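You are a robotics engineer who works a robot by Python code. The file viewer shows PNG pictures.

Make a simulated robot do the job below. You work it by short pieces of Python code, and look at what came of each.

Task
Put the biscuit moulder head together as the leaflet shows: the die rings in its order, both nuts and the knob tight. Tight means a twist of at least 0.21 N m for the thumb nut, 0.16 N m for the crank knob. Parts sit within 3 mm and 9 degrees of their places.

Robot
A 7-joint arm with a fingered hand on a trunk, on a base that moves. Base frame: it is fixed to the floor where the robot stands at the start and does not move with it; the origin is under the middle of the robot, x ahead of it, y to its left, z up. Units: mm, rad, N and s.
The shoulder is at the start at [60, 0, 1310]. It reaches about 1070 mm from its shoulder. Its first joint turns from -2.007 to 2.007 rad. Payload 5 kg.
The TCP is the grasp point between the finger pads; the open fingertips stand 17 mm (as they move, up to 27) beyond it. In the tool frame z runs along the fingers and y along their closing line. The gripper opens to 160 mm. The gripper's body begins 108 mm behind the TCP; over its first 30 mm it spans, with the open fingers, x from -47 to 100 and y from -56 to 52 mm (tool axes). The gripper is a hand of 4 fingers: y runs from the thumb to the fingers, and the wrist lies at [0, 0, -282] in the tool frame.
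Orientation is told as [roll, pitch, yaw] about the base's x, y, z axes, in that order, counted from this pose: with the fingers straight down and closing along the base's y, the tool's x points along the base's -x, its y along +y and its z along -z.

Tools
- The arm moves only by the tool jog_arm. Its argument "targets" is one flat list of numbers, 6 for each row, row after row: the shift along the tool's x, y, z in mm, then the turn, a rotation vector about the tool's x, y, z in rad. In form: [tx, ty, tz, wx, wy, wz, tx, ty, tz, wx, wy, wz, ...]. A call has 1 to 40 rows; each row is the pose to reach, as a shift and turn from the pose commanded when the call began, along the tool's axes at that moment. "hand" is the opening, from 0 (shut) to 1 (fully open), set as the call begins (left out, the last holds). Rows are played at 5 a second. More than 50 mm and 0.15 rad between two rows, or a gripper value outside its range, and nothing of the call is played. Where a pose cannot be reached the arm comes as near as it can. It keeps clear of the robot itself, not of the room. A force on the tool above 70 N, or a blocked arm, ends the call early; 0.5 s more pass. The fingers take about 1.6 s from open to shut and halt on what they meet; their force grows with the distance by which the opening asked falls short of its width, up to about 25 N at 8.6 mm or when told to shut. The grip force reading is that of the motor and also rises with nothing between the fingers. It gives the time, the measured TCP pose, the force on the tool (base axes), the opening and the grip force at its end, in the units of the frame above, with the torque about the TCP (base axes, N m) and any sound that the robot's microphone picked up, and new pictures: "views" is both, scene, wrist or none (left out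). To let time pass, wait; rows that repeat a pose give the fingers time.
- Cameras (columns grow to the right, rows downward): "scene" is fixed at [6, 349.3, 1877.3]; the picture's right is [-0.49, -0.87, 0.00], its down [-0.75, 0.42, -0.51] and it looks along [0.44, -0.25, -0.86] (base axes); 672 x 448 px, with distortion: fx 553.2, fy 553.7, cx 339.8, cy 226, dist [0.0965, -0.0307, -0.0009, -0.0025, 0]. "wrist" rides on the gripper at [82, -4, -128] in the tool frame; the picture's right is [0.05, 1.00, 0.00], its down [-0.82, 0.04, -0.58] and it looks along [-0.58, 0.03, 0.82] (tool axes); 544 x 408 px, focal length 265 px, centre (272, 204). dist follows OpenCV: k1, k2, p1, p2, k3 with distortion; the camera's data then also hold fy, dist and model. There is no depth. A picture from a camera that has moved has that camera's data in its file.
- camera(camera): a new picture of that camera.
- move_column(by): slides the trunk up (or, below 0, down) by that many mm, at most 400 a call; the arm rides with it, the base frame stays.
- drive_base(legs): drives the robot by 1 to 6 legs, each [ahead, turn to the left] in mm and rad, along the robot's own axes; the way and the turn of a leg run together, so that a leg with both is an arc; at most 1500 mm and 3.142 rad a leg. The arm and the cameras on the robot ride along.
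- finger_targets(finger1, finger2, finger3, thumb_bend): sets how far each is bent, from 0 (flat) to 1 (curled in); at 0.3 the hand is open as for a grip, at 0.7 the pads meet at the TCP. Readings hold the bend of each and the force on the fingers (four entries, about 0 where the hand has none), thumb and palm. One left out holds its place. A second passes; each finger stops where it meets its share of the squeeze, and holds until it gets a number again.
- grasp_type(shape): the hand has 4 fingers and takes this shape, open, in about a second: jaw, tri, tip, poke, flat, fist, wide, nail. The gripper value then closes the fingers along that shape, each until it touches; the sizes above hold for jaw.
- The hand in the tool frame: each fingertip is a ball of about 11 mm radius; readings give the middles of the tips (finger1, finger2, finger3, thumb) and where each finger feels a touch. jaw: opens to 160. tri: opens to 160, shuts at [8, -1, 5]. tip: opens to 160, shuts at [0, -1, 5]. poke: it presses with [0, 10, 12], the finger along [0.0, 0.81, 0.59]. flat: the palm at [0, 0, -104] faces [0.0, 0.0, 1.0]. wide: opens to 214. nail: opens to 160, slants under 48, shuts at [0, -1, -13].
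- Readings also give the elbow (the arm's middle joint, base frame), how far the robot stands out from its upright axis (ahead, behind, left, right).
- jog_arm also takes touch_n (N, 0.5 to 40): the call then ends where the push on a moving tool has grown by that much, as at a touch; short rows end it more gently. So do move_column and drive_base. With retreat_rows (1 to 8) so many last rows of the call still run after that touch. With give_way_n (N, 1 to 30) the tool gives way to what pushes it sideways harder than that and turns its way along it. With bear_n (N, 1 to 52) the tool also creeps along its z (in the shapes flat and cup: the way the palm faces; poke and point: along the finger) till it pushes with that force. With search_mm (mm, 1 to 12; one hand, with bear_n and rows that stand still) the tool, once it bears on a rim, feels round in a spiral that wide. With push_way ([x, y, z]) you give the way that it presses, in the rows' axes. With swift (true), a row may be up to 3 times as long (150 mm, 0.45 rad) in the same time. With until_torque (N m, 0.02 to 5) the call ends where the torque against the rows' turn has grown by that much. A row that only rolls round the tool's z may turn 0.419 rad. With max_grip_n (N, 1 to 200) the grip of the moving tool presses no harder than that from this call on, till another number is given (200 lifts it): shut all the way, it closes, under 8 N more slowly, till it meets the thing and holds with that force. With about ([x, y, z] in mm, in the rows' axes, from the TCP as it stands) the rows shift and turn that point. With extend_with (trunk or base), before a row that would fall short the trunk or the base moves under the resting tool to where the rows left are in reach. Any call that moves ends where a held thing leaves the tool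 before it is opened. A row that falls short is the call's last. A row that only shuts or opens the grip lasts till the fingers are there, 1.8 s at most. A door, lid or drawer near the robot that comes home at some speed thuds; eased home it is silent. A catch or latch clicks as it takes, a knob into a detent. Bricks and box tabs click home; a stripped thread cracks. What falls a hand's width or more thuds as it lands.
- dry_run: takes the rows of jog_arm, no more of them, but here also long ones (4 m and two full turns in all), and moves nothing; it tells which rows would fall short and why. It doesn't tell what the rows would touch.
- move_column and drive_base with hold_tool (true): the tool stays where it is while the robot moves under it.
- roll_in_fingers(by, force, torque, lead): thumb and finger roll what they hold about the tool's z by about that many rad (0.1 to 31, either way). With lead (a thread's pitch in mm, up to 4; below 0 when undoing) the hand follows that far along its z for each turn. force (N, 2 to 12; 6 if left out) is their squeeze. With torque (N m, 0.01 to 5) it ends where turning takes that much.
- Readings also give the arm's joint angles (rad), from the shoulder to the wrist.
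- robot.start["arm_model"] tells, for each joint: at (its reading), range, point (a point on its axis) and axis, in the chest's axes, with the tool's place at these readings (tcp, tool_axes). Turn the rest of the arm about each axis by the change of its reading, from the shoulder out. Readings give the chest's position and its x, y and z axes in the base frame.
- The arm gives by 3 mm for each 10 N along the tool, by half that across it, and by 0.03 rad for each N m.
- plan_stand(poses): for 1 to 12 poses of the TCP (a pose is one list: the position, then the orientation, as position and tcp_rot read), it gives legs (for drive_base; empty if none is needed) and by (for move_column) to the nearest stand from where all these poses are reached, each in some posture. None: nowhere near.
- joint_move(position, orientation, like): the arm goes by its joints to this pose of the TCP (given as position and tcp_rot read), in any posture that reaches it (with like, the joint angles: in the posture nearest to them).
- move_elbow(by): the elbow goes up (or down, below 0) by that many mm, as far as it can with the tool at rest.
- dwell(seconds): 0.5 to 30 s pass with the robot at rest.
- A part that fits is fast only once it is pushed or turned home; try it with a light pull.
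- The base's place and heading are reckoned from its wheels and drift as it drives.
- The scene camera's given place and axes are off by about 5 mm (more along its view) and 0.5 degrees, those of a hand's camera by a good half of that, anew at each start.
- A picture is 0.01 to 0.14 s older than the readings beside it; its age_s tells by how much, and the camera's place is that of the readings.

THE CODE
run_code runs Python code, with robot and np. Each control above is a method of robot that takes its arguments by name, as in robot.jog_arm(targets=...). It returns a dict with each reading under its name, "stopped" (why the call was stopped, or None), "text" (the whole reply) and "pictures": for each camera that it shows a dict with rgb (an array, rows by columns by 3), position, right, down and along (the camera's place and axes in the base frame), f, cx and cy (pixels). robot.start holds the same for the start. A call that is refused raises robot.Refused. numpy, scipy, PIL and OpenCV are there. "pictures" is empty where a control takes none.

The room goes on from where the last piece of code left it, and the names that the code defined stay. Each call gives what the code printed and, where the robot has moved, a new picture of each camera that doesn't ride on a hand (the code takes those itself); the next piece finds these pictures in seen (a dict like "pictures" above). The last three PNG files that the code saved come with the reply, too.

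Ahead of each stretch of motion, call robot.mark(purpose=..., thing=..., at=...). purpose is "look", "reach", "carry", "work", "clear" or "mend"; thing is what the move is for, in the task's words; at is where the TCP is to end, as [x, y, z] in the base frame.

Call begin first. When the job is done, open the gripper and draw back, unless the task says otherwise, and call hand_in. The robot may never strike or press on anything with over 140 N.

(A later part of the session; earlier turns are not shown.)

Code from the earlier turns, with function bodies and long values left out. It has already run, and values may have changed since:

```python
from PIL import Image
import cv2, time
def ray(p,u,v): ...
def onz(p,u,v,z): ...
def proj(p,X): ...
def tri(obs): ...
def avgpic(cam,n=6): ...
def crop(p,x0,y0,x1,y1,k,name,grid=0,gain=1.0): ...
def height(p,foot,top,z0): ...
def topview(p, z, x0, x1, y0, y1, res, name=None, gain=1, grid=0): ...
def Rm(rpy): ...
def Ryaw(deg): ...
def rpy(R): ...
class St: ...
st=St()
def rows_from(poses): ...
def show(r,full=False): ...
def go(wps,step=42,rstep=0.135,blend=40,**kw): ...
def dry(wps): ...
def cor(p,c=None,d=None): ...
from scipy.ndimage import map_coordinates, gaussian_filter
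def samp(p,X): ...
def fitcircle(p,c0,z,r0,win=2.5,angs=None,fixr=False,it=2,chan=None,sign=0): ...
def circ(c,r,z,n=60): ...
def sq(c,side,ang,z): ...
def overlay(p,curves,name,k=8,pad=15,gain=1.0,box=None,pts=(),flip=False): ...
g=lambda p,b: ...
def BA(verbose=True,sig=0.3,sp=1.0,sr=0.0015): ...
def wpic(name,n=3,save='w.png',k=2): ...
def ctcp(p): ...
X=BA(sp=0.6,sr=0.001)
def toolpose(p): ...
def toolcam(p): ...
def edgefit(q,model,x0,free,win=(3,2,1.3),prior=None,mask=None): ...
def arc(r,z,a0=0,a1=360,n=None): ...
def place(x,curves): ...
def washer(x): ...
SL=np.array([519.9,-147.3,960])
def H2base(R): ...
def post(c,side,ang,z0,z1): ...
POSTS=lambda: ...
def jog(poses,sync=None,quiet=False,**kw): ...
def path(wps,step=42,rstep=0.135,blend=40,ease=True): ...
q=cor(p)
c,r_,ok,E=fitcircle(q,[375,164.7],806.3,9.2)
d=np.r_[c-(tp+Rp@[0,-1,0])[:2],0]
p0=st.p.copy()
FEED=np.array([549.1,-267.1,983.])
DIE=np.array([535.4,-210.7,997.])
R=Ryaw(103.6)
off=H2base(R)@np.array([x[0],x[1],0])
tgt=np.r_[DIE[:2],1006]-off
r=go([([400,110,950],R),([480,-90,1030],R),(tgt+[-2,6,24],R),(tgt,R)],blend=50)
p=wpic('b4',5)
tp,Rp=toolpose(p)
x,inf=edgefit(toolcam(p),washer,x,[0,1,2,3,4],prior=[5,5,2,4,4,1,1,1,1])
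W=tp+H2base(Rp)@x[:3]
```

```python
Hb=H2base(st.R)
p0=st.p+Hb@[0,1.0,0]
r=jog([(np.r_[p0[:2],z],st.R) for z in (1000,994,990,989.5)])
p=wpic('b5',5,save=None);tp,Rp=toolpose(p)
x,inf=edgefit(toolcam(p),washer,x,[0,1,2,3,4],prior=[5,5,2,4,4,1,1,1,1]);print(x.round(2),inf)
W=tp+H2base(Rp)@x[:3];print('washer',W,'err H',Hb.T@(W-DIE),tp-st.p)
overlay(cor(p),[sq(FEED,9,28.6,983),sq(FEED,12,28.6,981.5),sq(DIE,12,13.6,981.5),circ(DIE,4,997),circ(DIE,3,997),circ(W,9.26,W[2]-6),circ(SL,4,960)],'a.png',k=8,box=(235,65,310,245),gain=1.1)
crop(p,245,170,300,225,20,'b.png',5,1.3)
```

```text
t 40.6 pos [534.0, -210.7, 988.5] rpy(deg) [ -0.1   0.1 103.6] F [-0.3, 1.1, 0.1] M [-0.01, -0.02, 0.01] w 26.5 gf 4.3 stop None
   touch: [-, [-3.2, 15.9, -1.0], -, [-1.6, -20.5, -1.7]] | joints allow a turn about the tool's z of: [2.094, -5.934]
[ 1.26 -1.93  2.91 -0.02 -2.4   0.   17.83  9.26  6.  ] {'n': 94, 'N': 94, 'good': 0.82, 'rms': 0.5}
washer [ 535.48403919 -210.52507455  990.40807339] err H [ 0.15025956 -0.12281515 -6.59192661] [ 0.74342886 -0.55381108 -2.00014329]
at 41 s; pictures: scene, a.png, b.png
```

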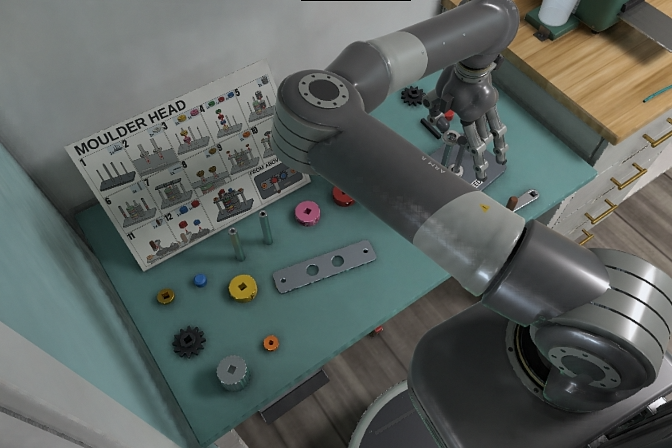

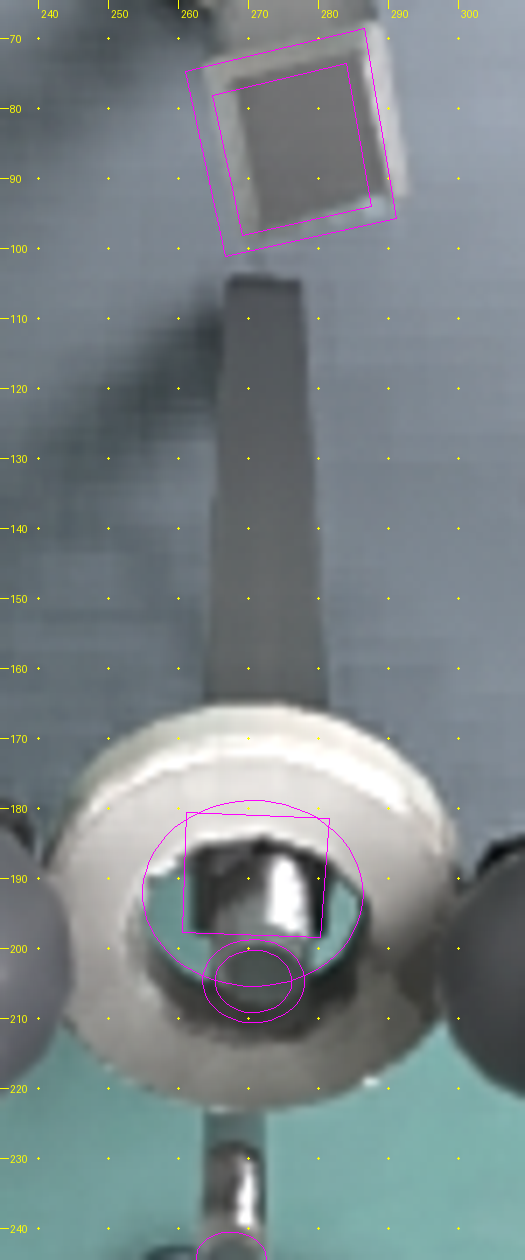

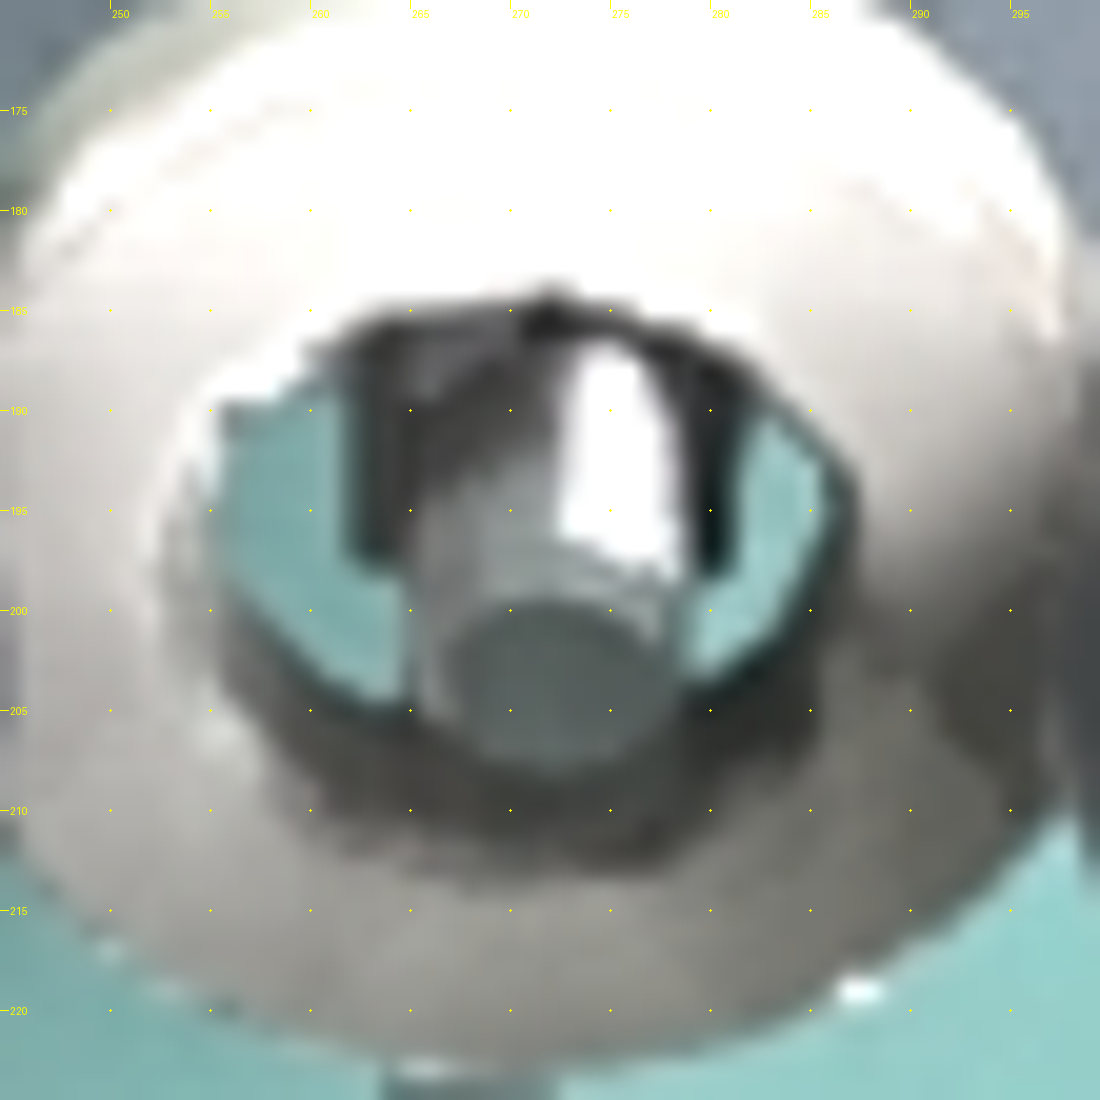

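```python
p0=st.p+Hb@[-0.4,0.8,0]
r=jog([(np.r_[p0[:2],z],st.R) for z in (988,985,981,975,960,940,920,905,899)],touch_n=2.5)
p=wpic('b6',3);print(toolpose(p)[0],r['finger forces'])
```

```text
t 44.9 pos [533.7, -212.4, 896.9] rpy(deg) [ -0.1   0.1 103.6] F [0.1, 0.2, -0.5] M [0.05, 0.0, -0.01] w 26.5 gf 4.8 stop None
   touch: [-, [-3.9, 16.6, -1.5], -, [-2.7, -21.2, -2.0]] | joints allow a turn about the tool's z of: [1.92, -5.934]
[ 534.4706046  -212.2792849   897.55285743] [0.0, 3.8, 0.0, 0.0, 3.7, 0.0]
at 45 s; pictures: scene, w.png
```

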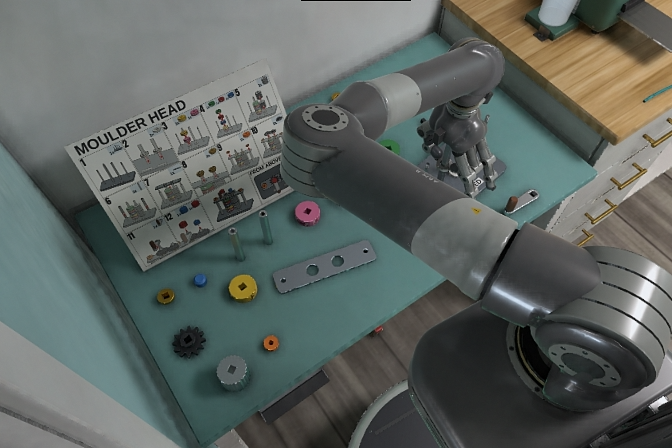

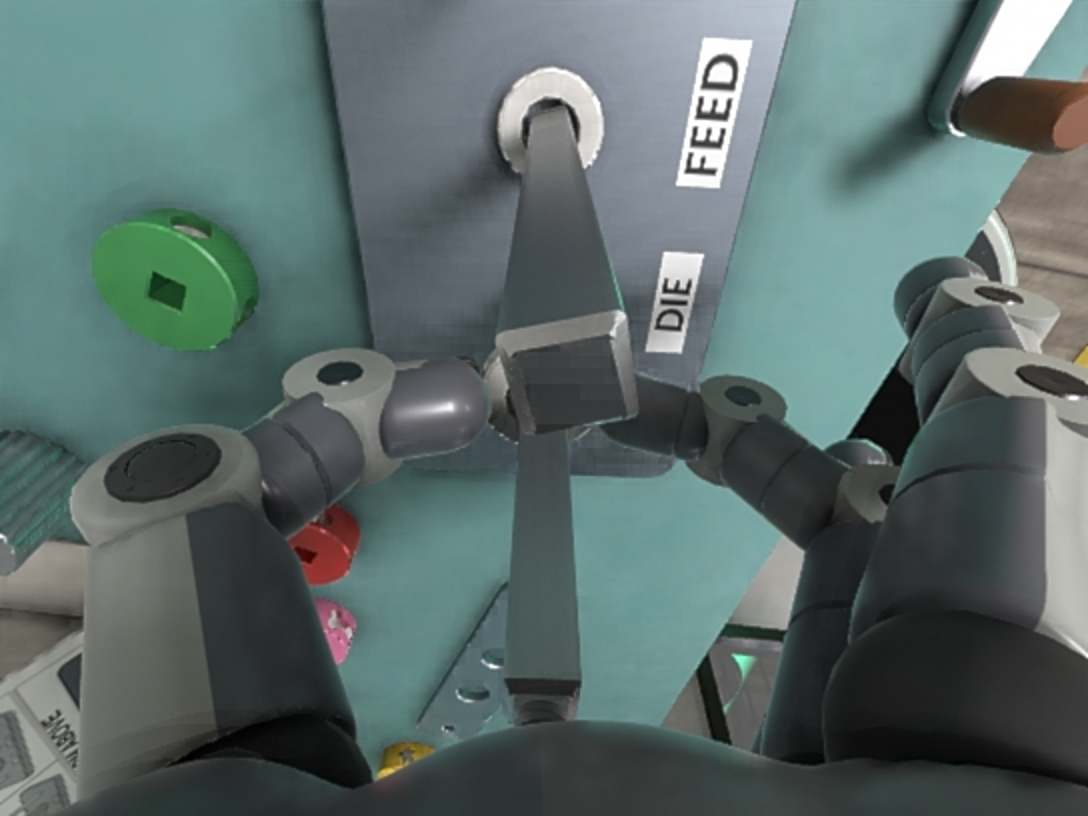

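```python
robot.mark(purpose='clear',thing='washer (left)',at=[535,-211,1035])
r=jog([(st.p,st.R)],hand=46/160)
def seg(a,b,n=7,t0=0.18): 
    t=np.linspace(t0,1-t0,n)[:,None];return np.array(a)*(1-t)+np.array(b)*t
def sqe(side,z,ang=0,which=range(4),n=7):
    s_=sq([0,0],side,ang,z);return [seg(s_[i],s_[i+1],n) for i in which]
def sqscan(q,c,z,side,dark=True):
    """best angle (mod 90) and middle of a square hole, by inside/outside contrast"""
    g=np.arange(-side*1.1,side*1.1+.01,0.25);XX,YY=np.meshgrid(g,g,indexing='ij')
    I=samp(q,np.stack([c[0]+XX,c[1]+YY,np.full(XX.shape,z)],-1))
    rim=np.hypot(XX,YY)>side*0.95;D=np.linalg.norm(I-np.median(I[rim],0),axis=-1);D=np.minimum(D,np.percentile(D,85))
    best=[]
    for a in np.arange(-45,45,1.0):
        ca,sa=np.cos(np.radians(a)),np.sin(np.radians(a));n=int(side*3.4);gg=np.arange(-n,n+1)*.25;U,V=np.meshgrid(gg,gg,indexing='ij')
        T=np.clip((side/2-np.maximum(abs(U*ca+V*sa),abs(-U*sa+V*ca)))/1.0+0.5,0,1)
        m=cv2.matchTemplate(D.astype(np.float32),T.astype(np.float32),cv2.TM_CCOEFF_NORMED);i,j=np.unravel_index(m.argmax(),m.shape)
        best.append((m.max(),a,c[0]+g[i+n],c[1]+g[j+n]))
    return np.round(max(best),2)
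XP={k:X[k] for k in ('pink','yellow','blue','red','green','rollA','gearA','nutA','knob')}
for n in ('pink','yellow','blue','red','green','rollA'):
    for k in ('S0','a7','a8','b4','b6'):
        q=cor(st.pics[k]);z=820.3 if n!='rollA' else 854
        uv=proj(q,XP[n])[0]
        if 10<uv[0]<660 and 10<uv[1]<400:
            b=sqscan(q,XP[n],z,13)
            if b[0]>0.75: print(n,k,b)
q=cor(st.pics['b6'])
def ring(x,near=180):
    r=x[6];h=x[8];a=near-x[5]
    return place(x,[arc(r,0,a+100,a+260),arc(r,-h,a-60,a+60)]+sqe(x[7],0))
x,inf=edgefit(q,lambda x:ring(x,230),[685.3,-166,820.3,0,0,-10,28,13,20],[0,1,5,6,7,8],win=(4,2,1.3));print(x.round(2),inf)
overlay(q,ring(x,230),'a.png',k=10)
```

```text
t 46.4 pos [533.7, -212.3, 897.0] rpy(deg) [ -0.1   0.1 103.6] F [-0.6, -0.1, 1.0] M [-0.02, 0.01, 0.02] w 47.6 gf 0.0 stop None
   mean force: [0.15, -0.23, 0.05] | joints allow a turn about the tool's z of: [1.92, -5.934]
pink S0 [  0.95  34.   621.26  86.6 ]
pink a7 [  0.94  35.   620.51  89.1 ]
pink a8 [  0.95  27.   619.76  88.85]
pink b4 [  0.94  33.   620.26  86.1 ]
yellow S0 [  0.96  14.   522.57 289.61]
yellow a7 [  0.92   9.   523.07 292.11]
yellow a8 [  0.88   9.   520.82 292.36]
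yellow b4 [  0.95  13.   522.07 289.36]
blue S0 [   0.93   42.    806.11 -148.5 ]
blue a7 [   0.84   43.    808.11 -145.75]
blue a8 [   0.91  -42.    805.86 -146.  ]
blue b4 [   0.9    42.    806.11 -148.  ]
red S0 [  0.95 -15.   625.52 -12.82]
red a7 [  0.8  -11.   626.02  -9.82]
red a8 [  0.82 -15.   624.77  -9.57]
green S0 [   0.94  -17.    684.5  -166.78]
green a8 [   0.96  -16.    683.25 -164.78]
green b4 [   0.98  -14.    683.25 -167.03]
green b6 [   0.98  -14.    684.25 -165.03]
rollA S0 [  0.92  42.   777.65 -19.51]
rollA b4 [  0.86  38.   778.15 -19.51]
Traceback (most recent call last):
  File "code38", line 32, in <module>
    x,inf=edgefit(q,lambda x:ring(x,230),[685.3,-166,820.3,0,0,-10,28,13,20],[0,1,5,6,7,8],win=(4,2,1.3));print(x.round(2),inf)
          ~~~~~~~^^^^^^^^^^^^^^^^^^^^^^^^^^^^^^^^^^^^^^^^^^^^^^^^^^^^^^^^^^^^^^^^^^^^^^^^^^^^^^^^^^^^^^^^
  File "code24", line 32, in edgefit
    sol=least_squares(f,x[free],loss='cauchy',f_scale=0.5);x[free]=sol.x
  File "code24", line 29, in f
    e=((np.vstack([proj(q,c) for c in model(xx)])-E)*N).sum(1)[ok]
        ~~~~~~~~~~~~~~~~~~~~~~~~~~~~~~~~~~~~~~~~~^~
ValueError: operands could not be broadcast together with shapes (85,2) (86,2)
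at 46 s; pictures: scene
```

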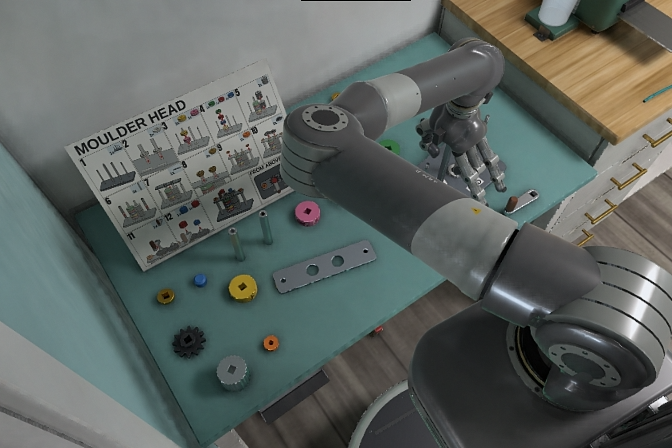

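```python
def ring(x,near=180):
    r=x[6];h=x[8];a=near-x[5]
    return place(x,[arc(r,0,a+100,a+260,33),arc(r,-h,a-60,a+60,25)]+sqe(x[7],0))
x,inf=edgefit(q,lambda x:ring(x,230),[684.25,-165,820.3,0,0,-14,28,13,20],[0,1,5,6,7,8],win=(4,2,1.3));print(x.round(2),inf)
overlay(q,ring(x,230),'a.png',k=10)
r=go([(np.r_[st.p[:2],1030],st.R),([560,-110,1030],Ryaw(110)),([612,60,945],Ryaw(123))],blend=30) if not robot.mark(purpose='reach',thing='pink die ring',at=[621,87,824]) or True else None
r=robot.grasp_type(shape='tip');st.r=r;print(r['fingertips'],r['joint angles'],r['elbow'])
p=wpic('c1',6)
```

```text
[ 684.27 -165.13  820.3     0.      0.    -14.57   28.     12.97   19.46] {'n': 86, 'N': 86, 'good': 0.97, 'rms': 0.26}
t 49.5 pos [613.4, 59.3, 943.5] rpy(deg) [  0.2  -0.2 123.1] F [-0.4, 0.0, 0.5] M [-0.01, 0.01, 0.0] w 47.3 gf 0.2 stop None
   joints allow a turn about the tool's z of: [1.745, -6.109]
[[29.7, 125.1, -15.7], [0.3, 90.8, 5.8], [-30.0, 124.8, -15.6], [0.7, -89.9, 4.3]] [-0.967, 1.538, -1.332, 1.738, 1.107, 1.588, 1.326] [312.4, 296.1, 1318.7]
at 50 s; pictures: scene, a.png, w.png
```

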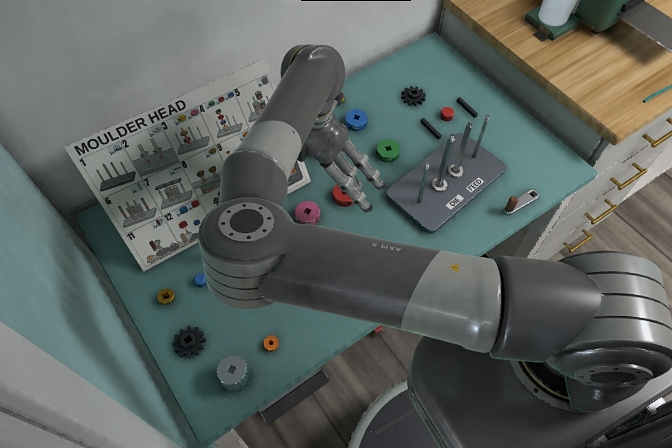

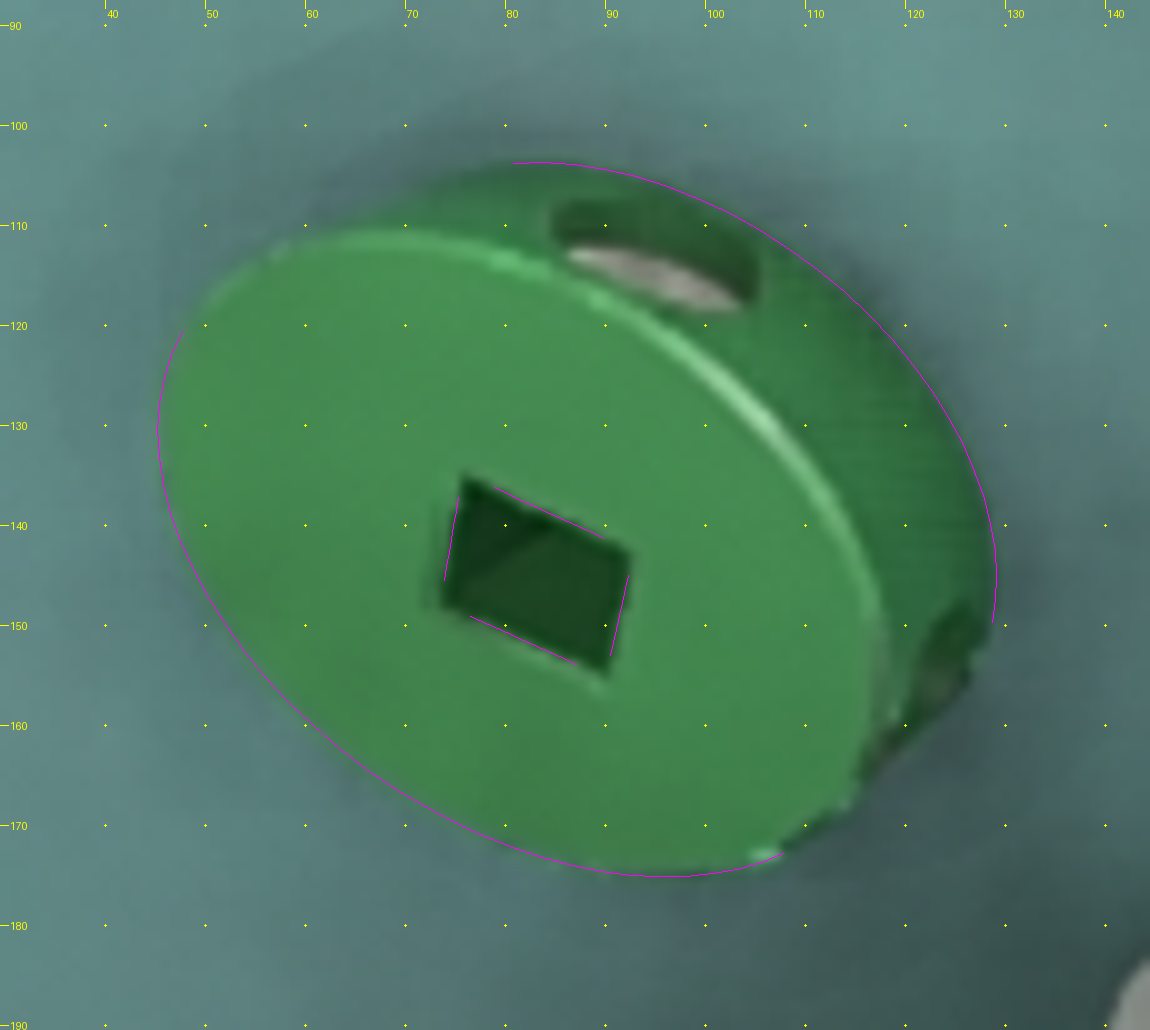

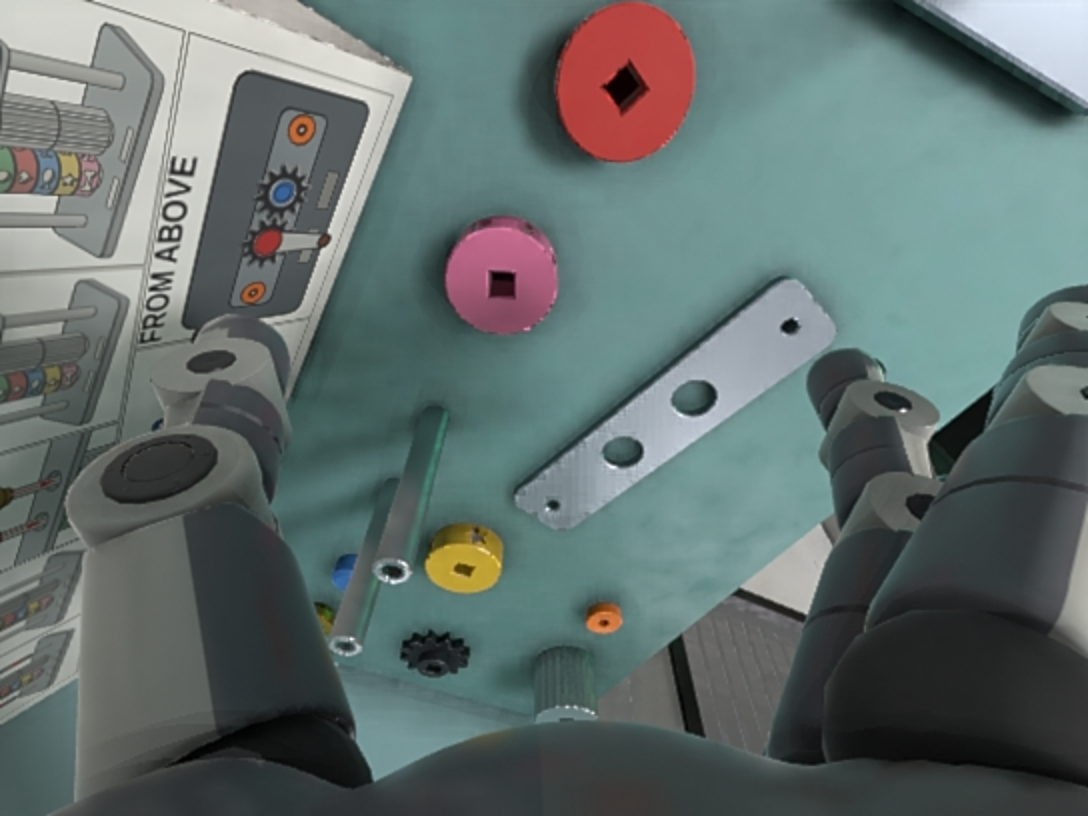

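```python
p=st.pics['c1'];q=cor(p)
Image.fromarray(p['rgb'][0:370,0:215]).rotate(-90,expand=True).resize((1665,968),Image.BICUBIC).save('a.png')
def near(q,c): d=q['position'][:2]-np.array(c[:2]);return np.degrees(np.arctan2(d[1],d[0]))
def fitring(q,c,ang,z=820.3,r=28,h=19.5,side=13,win=(4,2,1.3),free=[0,1,5]):
    nr=near(q,c);m=lambda x:ring(x,nr)
    x,inf=edgefit(q,m,[c[0],c[1],z,0,0,ang,r,side,h],free,win=win);return x,inf,m(x)
for n,a in (('pink',33),('red',-15),('yellow',13)):
    x,inf,cv=fitring(q,XP[n],a);print(n,x.round(2),inf)
    if n=='pink': overlay(q,cv,'b.png',k=10);xp=x
crop(q,140,240,320,365,8,'c.png',10,1.2)
```

```text
pink [619.2   88.53 820.3    0.     0.    34.58  28.    13.    19.5 ] {'n': 86, 'N': 86, 'good': 0.93, 'rms': 0.34}
red [624.22 -11.1  820.3    0.     0.   -12.05  28.    13.    19.5 ] {'n': 86, 'N': 86, 'good': 0.84, 'rms': 0.46}
yellow [521.   291.62 820.3    0.     0.     9.14  28.    13.    19.5 ] {'n': 86, 'N': 86, 'good': 0.94, 'rms': 0.32}
at 50 s; pictures: a.png, b.png, c.png
```

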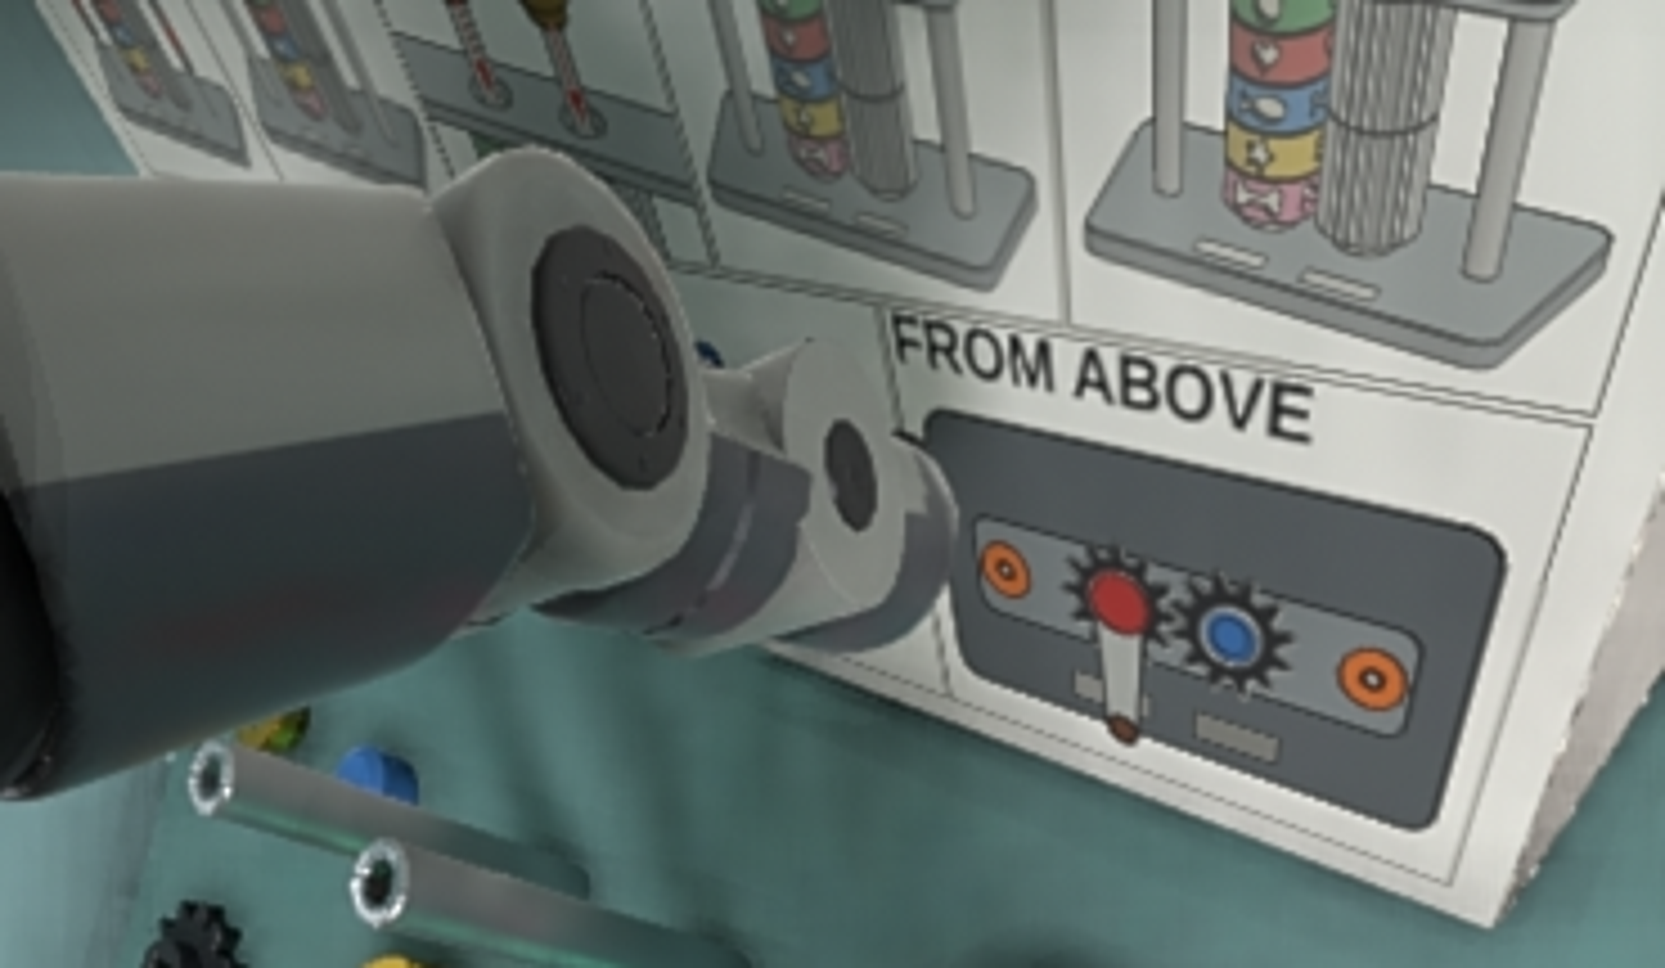

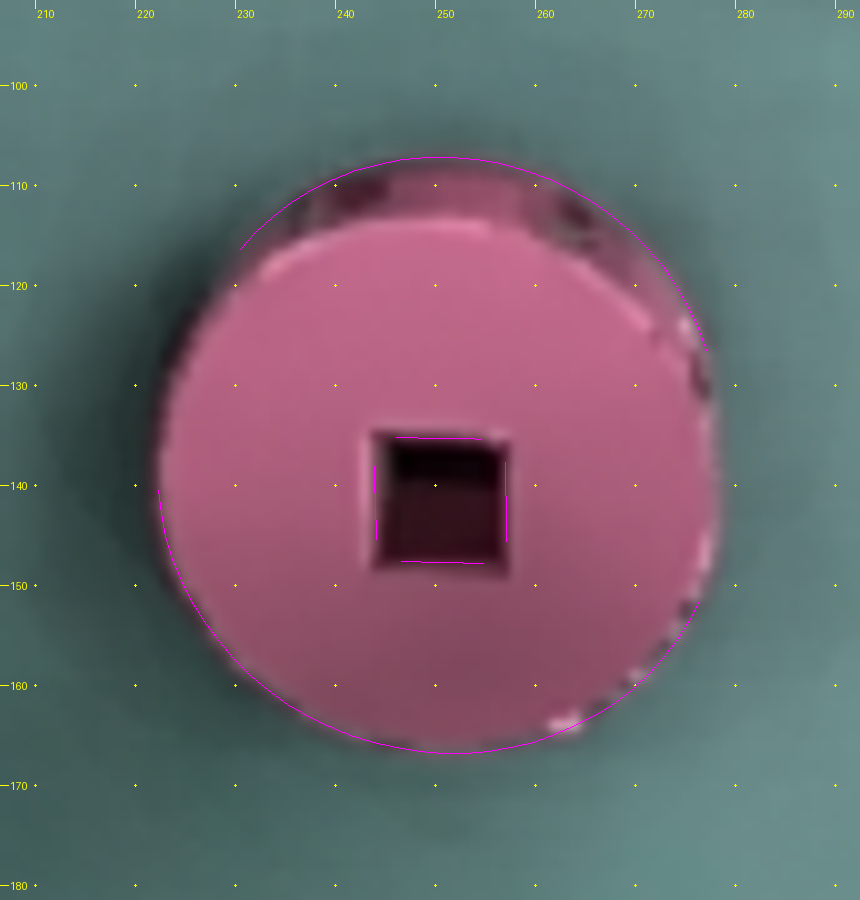

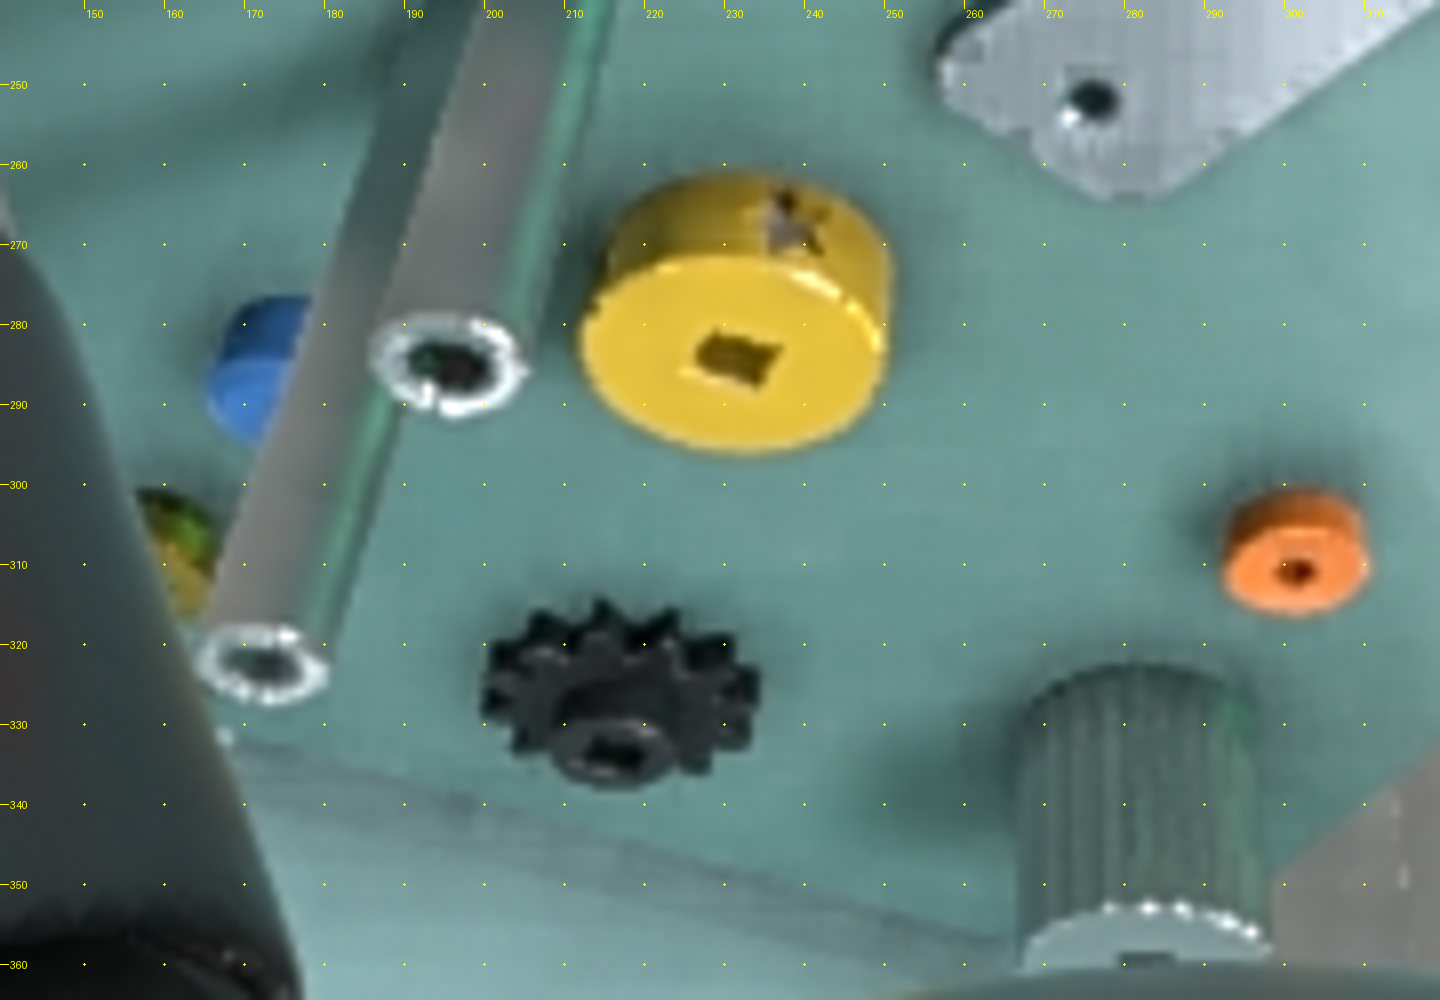

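```python
R=Ryaw(124.5);tgt=np.r_[xp[:2],855]-R@np.array([0,-1,0])
r=go([(tgt+[0,0,30],R),(tgt,R)],step=30,hand=76/160)
p=wpic('c2',4);q=cor(p);tp,Rp=toolpose(p);print(r['fingertips'])
xp,inf,cv=fitring(q,xp,xp[5]);print(xp.round(2),inf,'in hand',H2base(Rp).T@(xp[:3]-tp))
overlay(q,cv,'b.png',k=8)
```

```text
t 52.1 pos [618.8, 89.7, 853.3] rpy(deg) [  0.    0.2 124.4] F [0.3, 0.8, 0.0] M [0.0, -0.02, -0.01] w 80.9 gf 0.0 stop None
   joints allow a turn about the tool's z of: [1.396, -6.109]
[[29.7, 125.1, -15.7], [0.0, 49.0, 6.0], [-30.0, 124.8, -15.6], [-1.3, -54.4, 4.1]]
[620.7   88.38 820.3    0.     0.    29.49  28.    13.    19.5 ] {'n': 86, 'N': 86, 'good': 0.85, 'rms': 0.47} in hand [ -0.32465573  -0.96435854 -32.59970701]
at 52 s; pictures: scene, w.png, b.png
```

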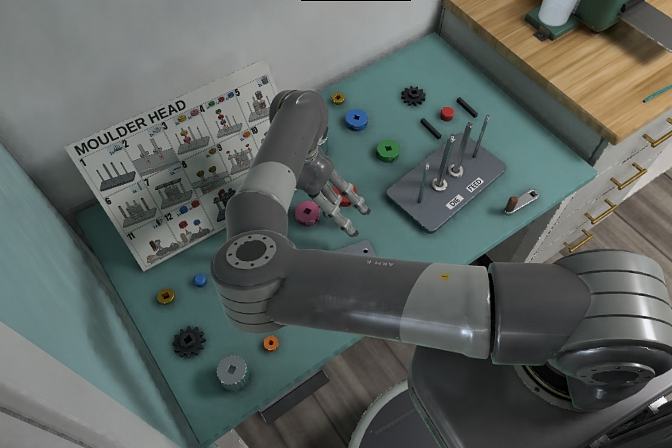

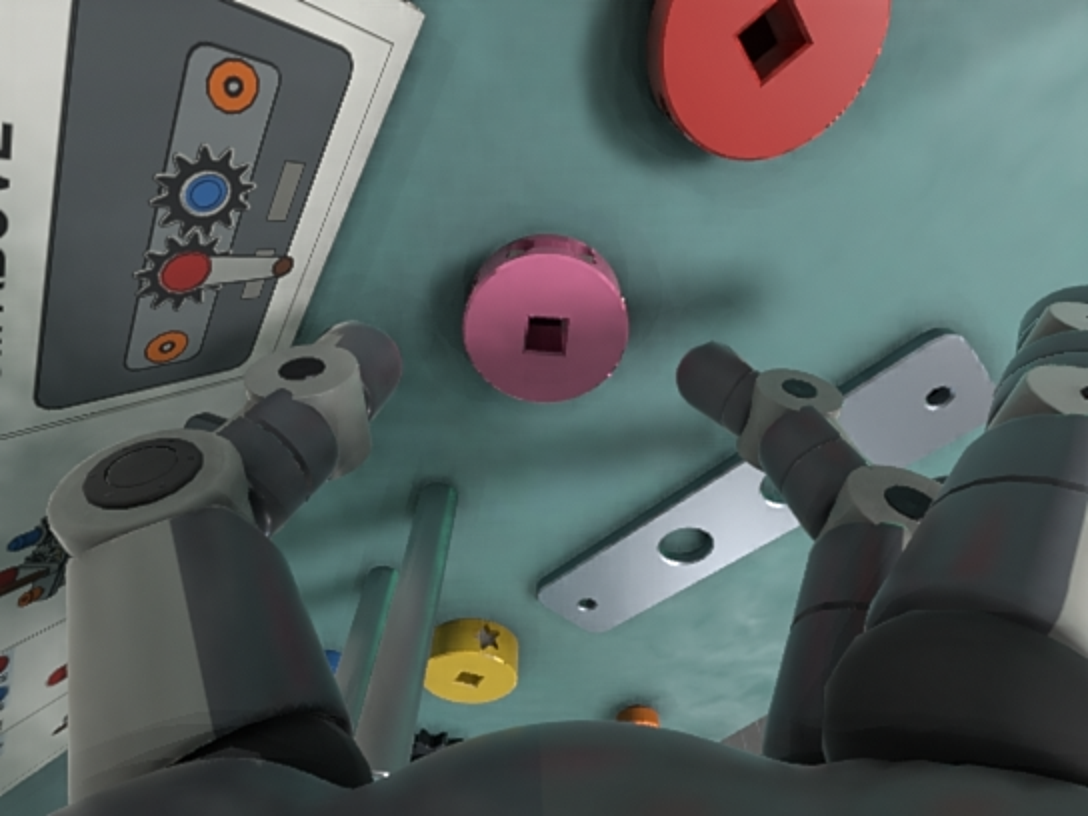

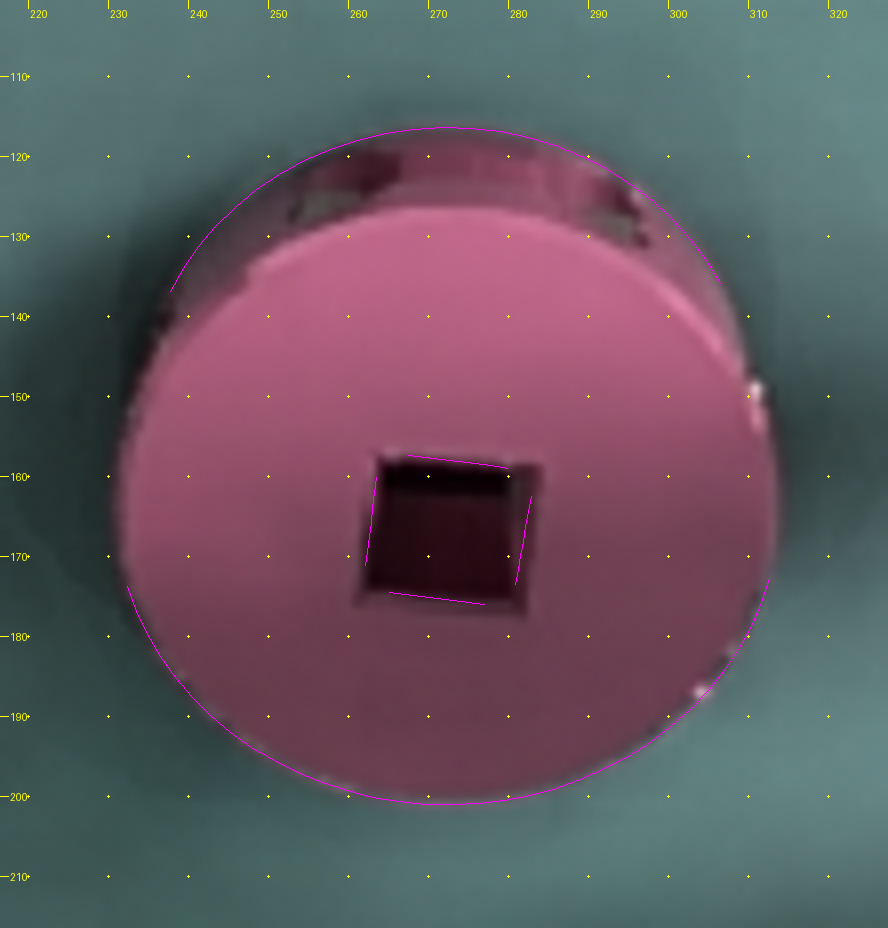

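```python
def sqangle(q,x,a0=None,side=13,span=12,half=4.6,rng=1.6):
    """hole angle about the part's own axis; every side may have its own offset"""
    a0=x[5] if a0 is None else a0;out=[]
    u=np.arange(side/2-rng-0.6,side/2+rng+0.61,0.1);t=np.linspace(-half,half,15)
    As=a0+np.arange(-span,span+.01,0.5)
    a=q['rgb'].astype(float);u0,v0=proj(q,x[:3])[0].astype(int);x0,y0=max(u0-40,0),max(v0-40,0)
    sub=cv2.resize(np.sqrt(a[y0:v0+41,x0:u0+41]+5),None,fx=4,fy=4,interpolation=cv2.INTER_CUBIC)
    for A in As:
        sc=[]
        for k in range(4):
            U,T=np.meshgrid(u,t,indexing='ij');pts=np.stack([U.ravel(),T.ravel(),np.zeros(U.size)],1)
            uv=proj(q,place(np.r_[x[:5],A+90*k],[pts])[0]);uu=(uv-[x0,y0]+0.5)*4-0.5
            v=np.stack([map_coordinates(sub[...,c],[uu[:,1],uu[:,0]],order=1,mode='nearest') for c in range(3)],-1).reshape(len(u),len(t),3).mean(1)
            g=np.gradient(v,axis=0);sc.append((g**2).sum())
        out.append(sc)
    out=np.array(out);tot=(out/np.sqrt(out.max(0))).sum(1)
    def pk(y):
        y=gaussian_filter(y,3,mode='nearest');return As[y.argmax()]
    return pk(tot),[float(pk(out[:,k])) for k in range(4)]
print(sqangle(q,xp,33),sqangle(cor(st.pics['c1']),[619.2,88.5,820.3,0,0,33]),sqangle(cor(st.pics['b6']),[684.27,-165.1,820.3,0,0,-14]))
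d=np.r_[xp[:2]-(tp+Rp@[0,-1,0])[:2],0];print(d)
tgt=np.r_[(st.p+d)[:2],818.5]
r=go([(tgt,st.R)],step=20)
p=wpic('c3',3,save=None);q=cor(p);tp,Rp=toolpose(p)
xp,inf,cv=fitring(q,xp,33,free=[0,1]);print(xp.round(2),inf,'in hand',H2base(Rp).T@(xp[:3]-tp),sqangle(q,xp,33))
```

```text
(np.float64(32.5), [25.5, 31.5, 38.5, 34.5]) (np.float64(32.5), [29.5, 35.5, 35.0, 31.0]) (np.float64(-14.5), [-16.0, -12.0, -15.0, -12.5])
[ 0.19613087 -0.40671301  0.        ]
t 53.4 pos [620.6, 87.6, 818.7] rpy(deg) [  0.1   0.2 124.4] F [0.5, 0.5, 2.1] M [-0.05, 0.1, -0.02] w 75.6 gf 0.0 stop None
   touch: [-, [-2.2, 49.3, 17.5], -, -] | joints allow a turn about the tool's z of: [0.873, -6.109]
[619.12  89.04 820.3    0.     0.    33.    28.    13.    19.5 ] {'n': 86, 'N': 86, 'good': 0.81, 'rms': 0.49} in hand [-0.04773649 -1.32900248  2.37908451] (np.float64(34.0), [34.5, 32.0, 40.5, 33.5])
at 53 s; pictures: scene
```

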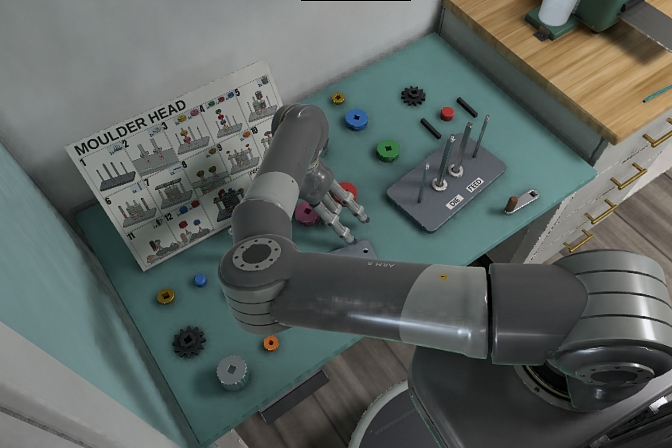

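```python
p0=st.p+[0,0,2.5]
r=jog([(p0,st.R)]*2,hand=0,max_grip_n=14);print(r['fingertips'],r['finger forces'])
robot.mark(purpose='carry',thing='pink die ring',at=[535,-211,897])
r=go([(p0+[0,0,60],st.R)],step=25)
p=wpic('c4',5);print(r['fingertips'],r['finger forces'])
q=toolcam(p)
def ringH(x):
    r=x[6];h=x[8];a=180-x[5]
    return place(x,[arc(r,0,a+115,a+245,33),arc(r,-h,a-55,a+55,25),arc(r-0.5,0,a-50,a+50,21)])
x,inf=edgefit(q,ringH,[0,-1,0,0,0,0,28,13,19.5],[0,1,2,3,4],prior=[5,5,1.5,3,3,1,1,1,1],win=(4,2,1.3));print(x.round(2),inf,sqangle(q,x,0))
overlay(q,ringH(x)+ring(x)[2:],'a.png',k=9)
```

```text
t 54.3 pos [619.0, 87.4, 818.0] rpy(deg) [  0.    0.2 124.4] F [0.0, -0.1, 0.1] M [-0.01, 0.03, 0.0] w 56.6 gf 0.0 stop None
   joints allow a turn about the tool's z of: [0.873, -6.109]
[[29.2, 123.8, -14.7], [0.6, 38.1, 5.6], [-30.2, 124.7, -16.1], [-0.2, -41.7, 3.7]] [0.0, 0.0, 0.0, 0.1, 0.1, 0.0]
t 55.9 pos [620.8, 87.0, 880.7] rpy(deg) [ -0.1   0.2 124.4] F [0.1, 0.0, -0.2] M [0.0, -0.01, 0.05] w 49.7 gf 14.1 stop None
   touch: [-, [0.0, 27.2, 6.6], -, [-0.3, -28.4, 3.8]] | joints allow a turn about the tool's z of: [1.571, -6.109]
[[30.4, 97.7, 2.9], [0.2, 34.5, 5.8], [-29.8, 98.1, 2.6], [0.0, -37.9, 3.2]] [0.0, 14.2, 0.0, 0.0, 14.1, 0.1]
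[ 0.14 -1.07  0.91  0.04  0.19  0.   28.   13.   19.5 ] {'n': 79, 'N': 79, 'good': 0.89, 'rms': 0.4} (np.float64(0.0), [-1.0, 4.5, 2.0, -2.5])
at 56 s; pictures: scene, w.png, a.png
```

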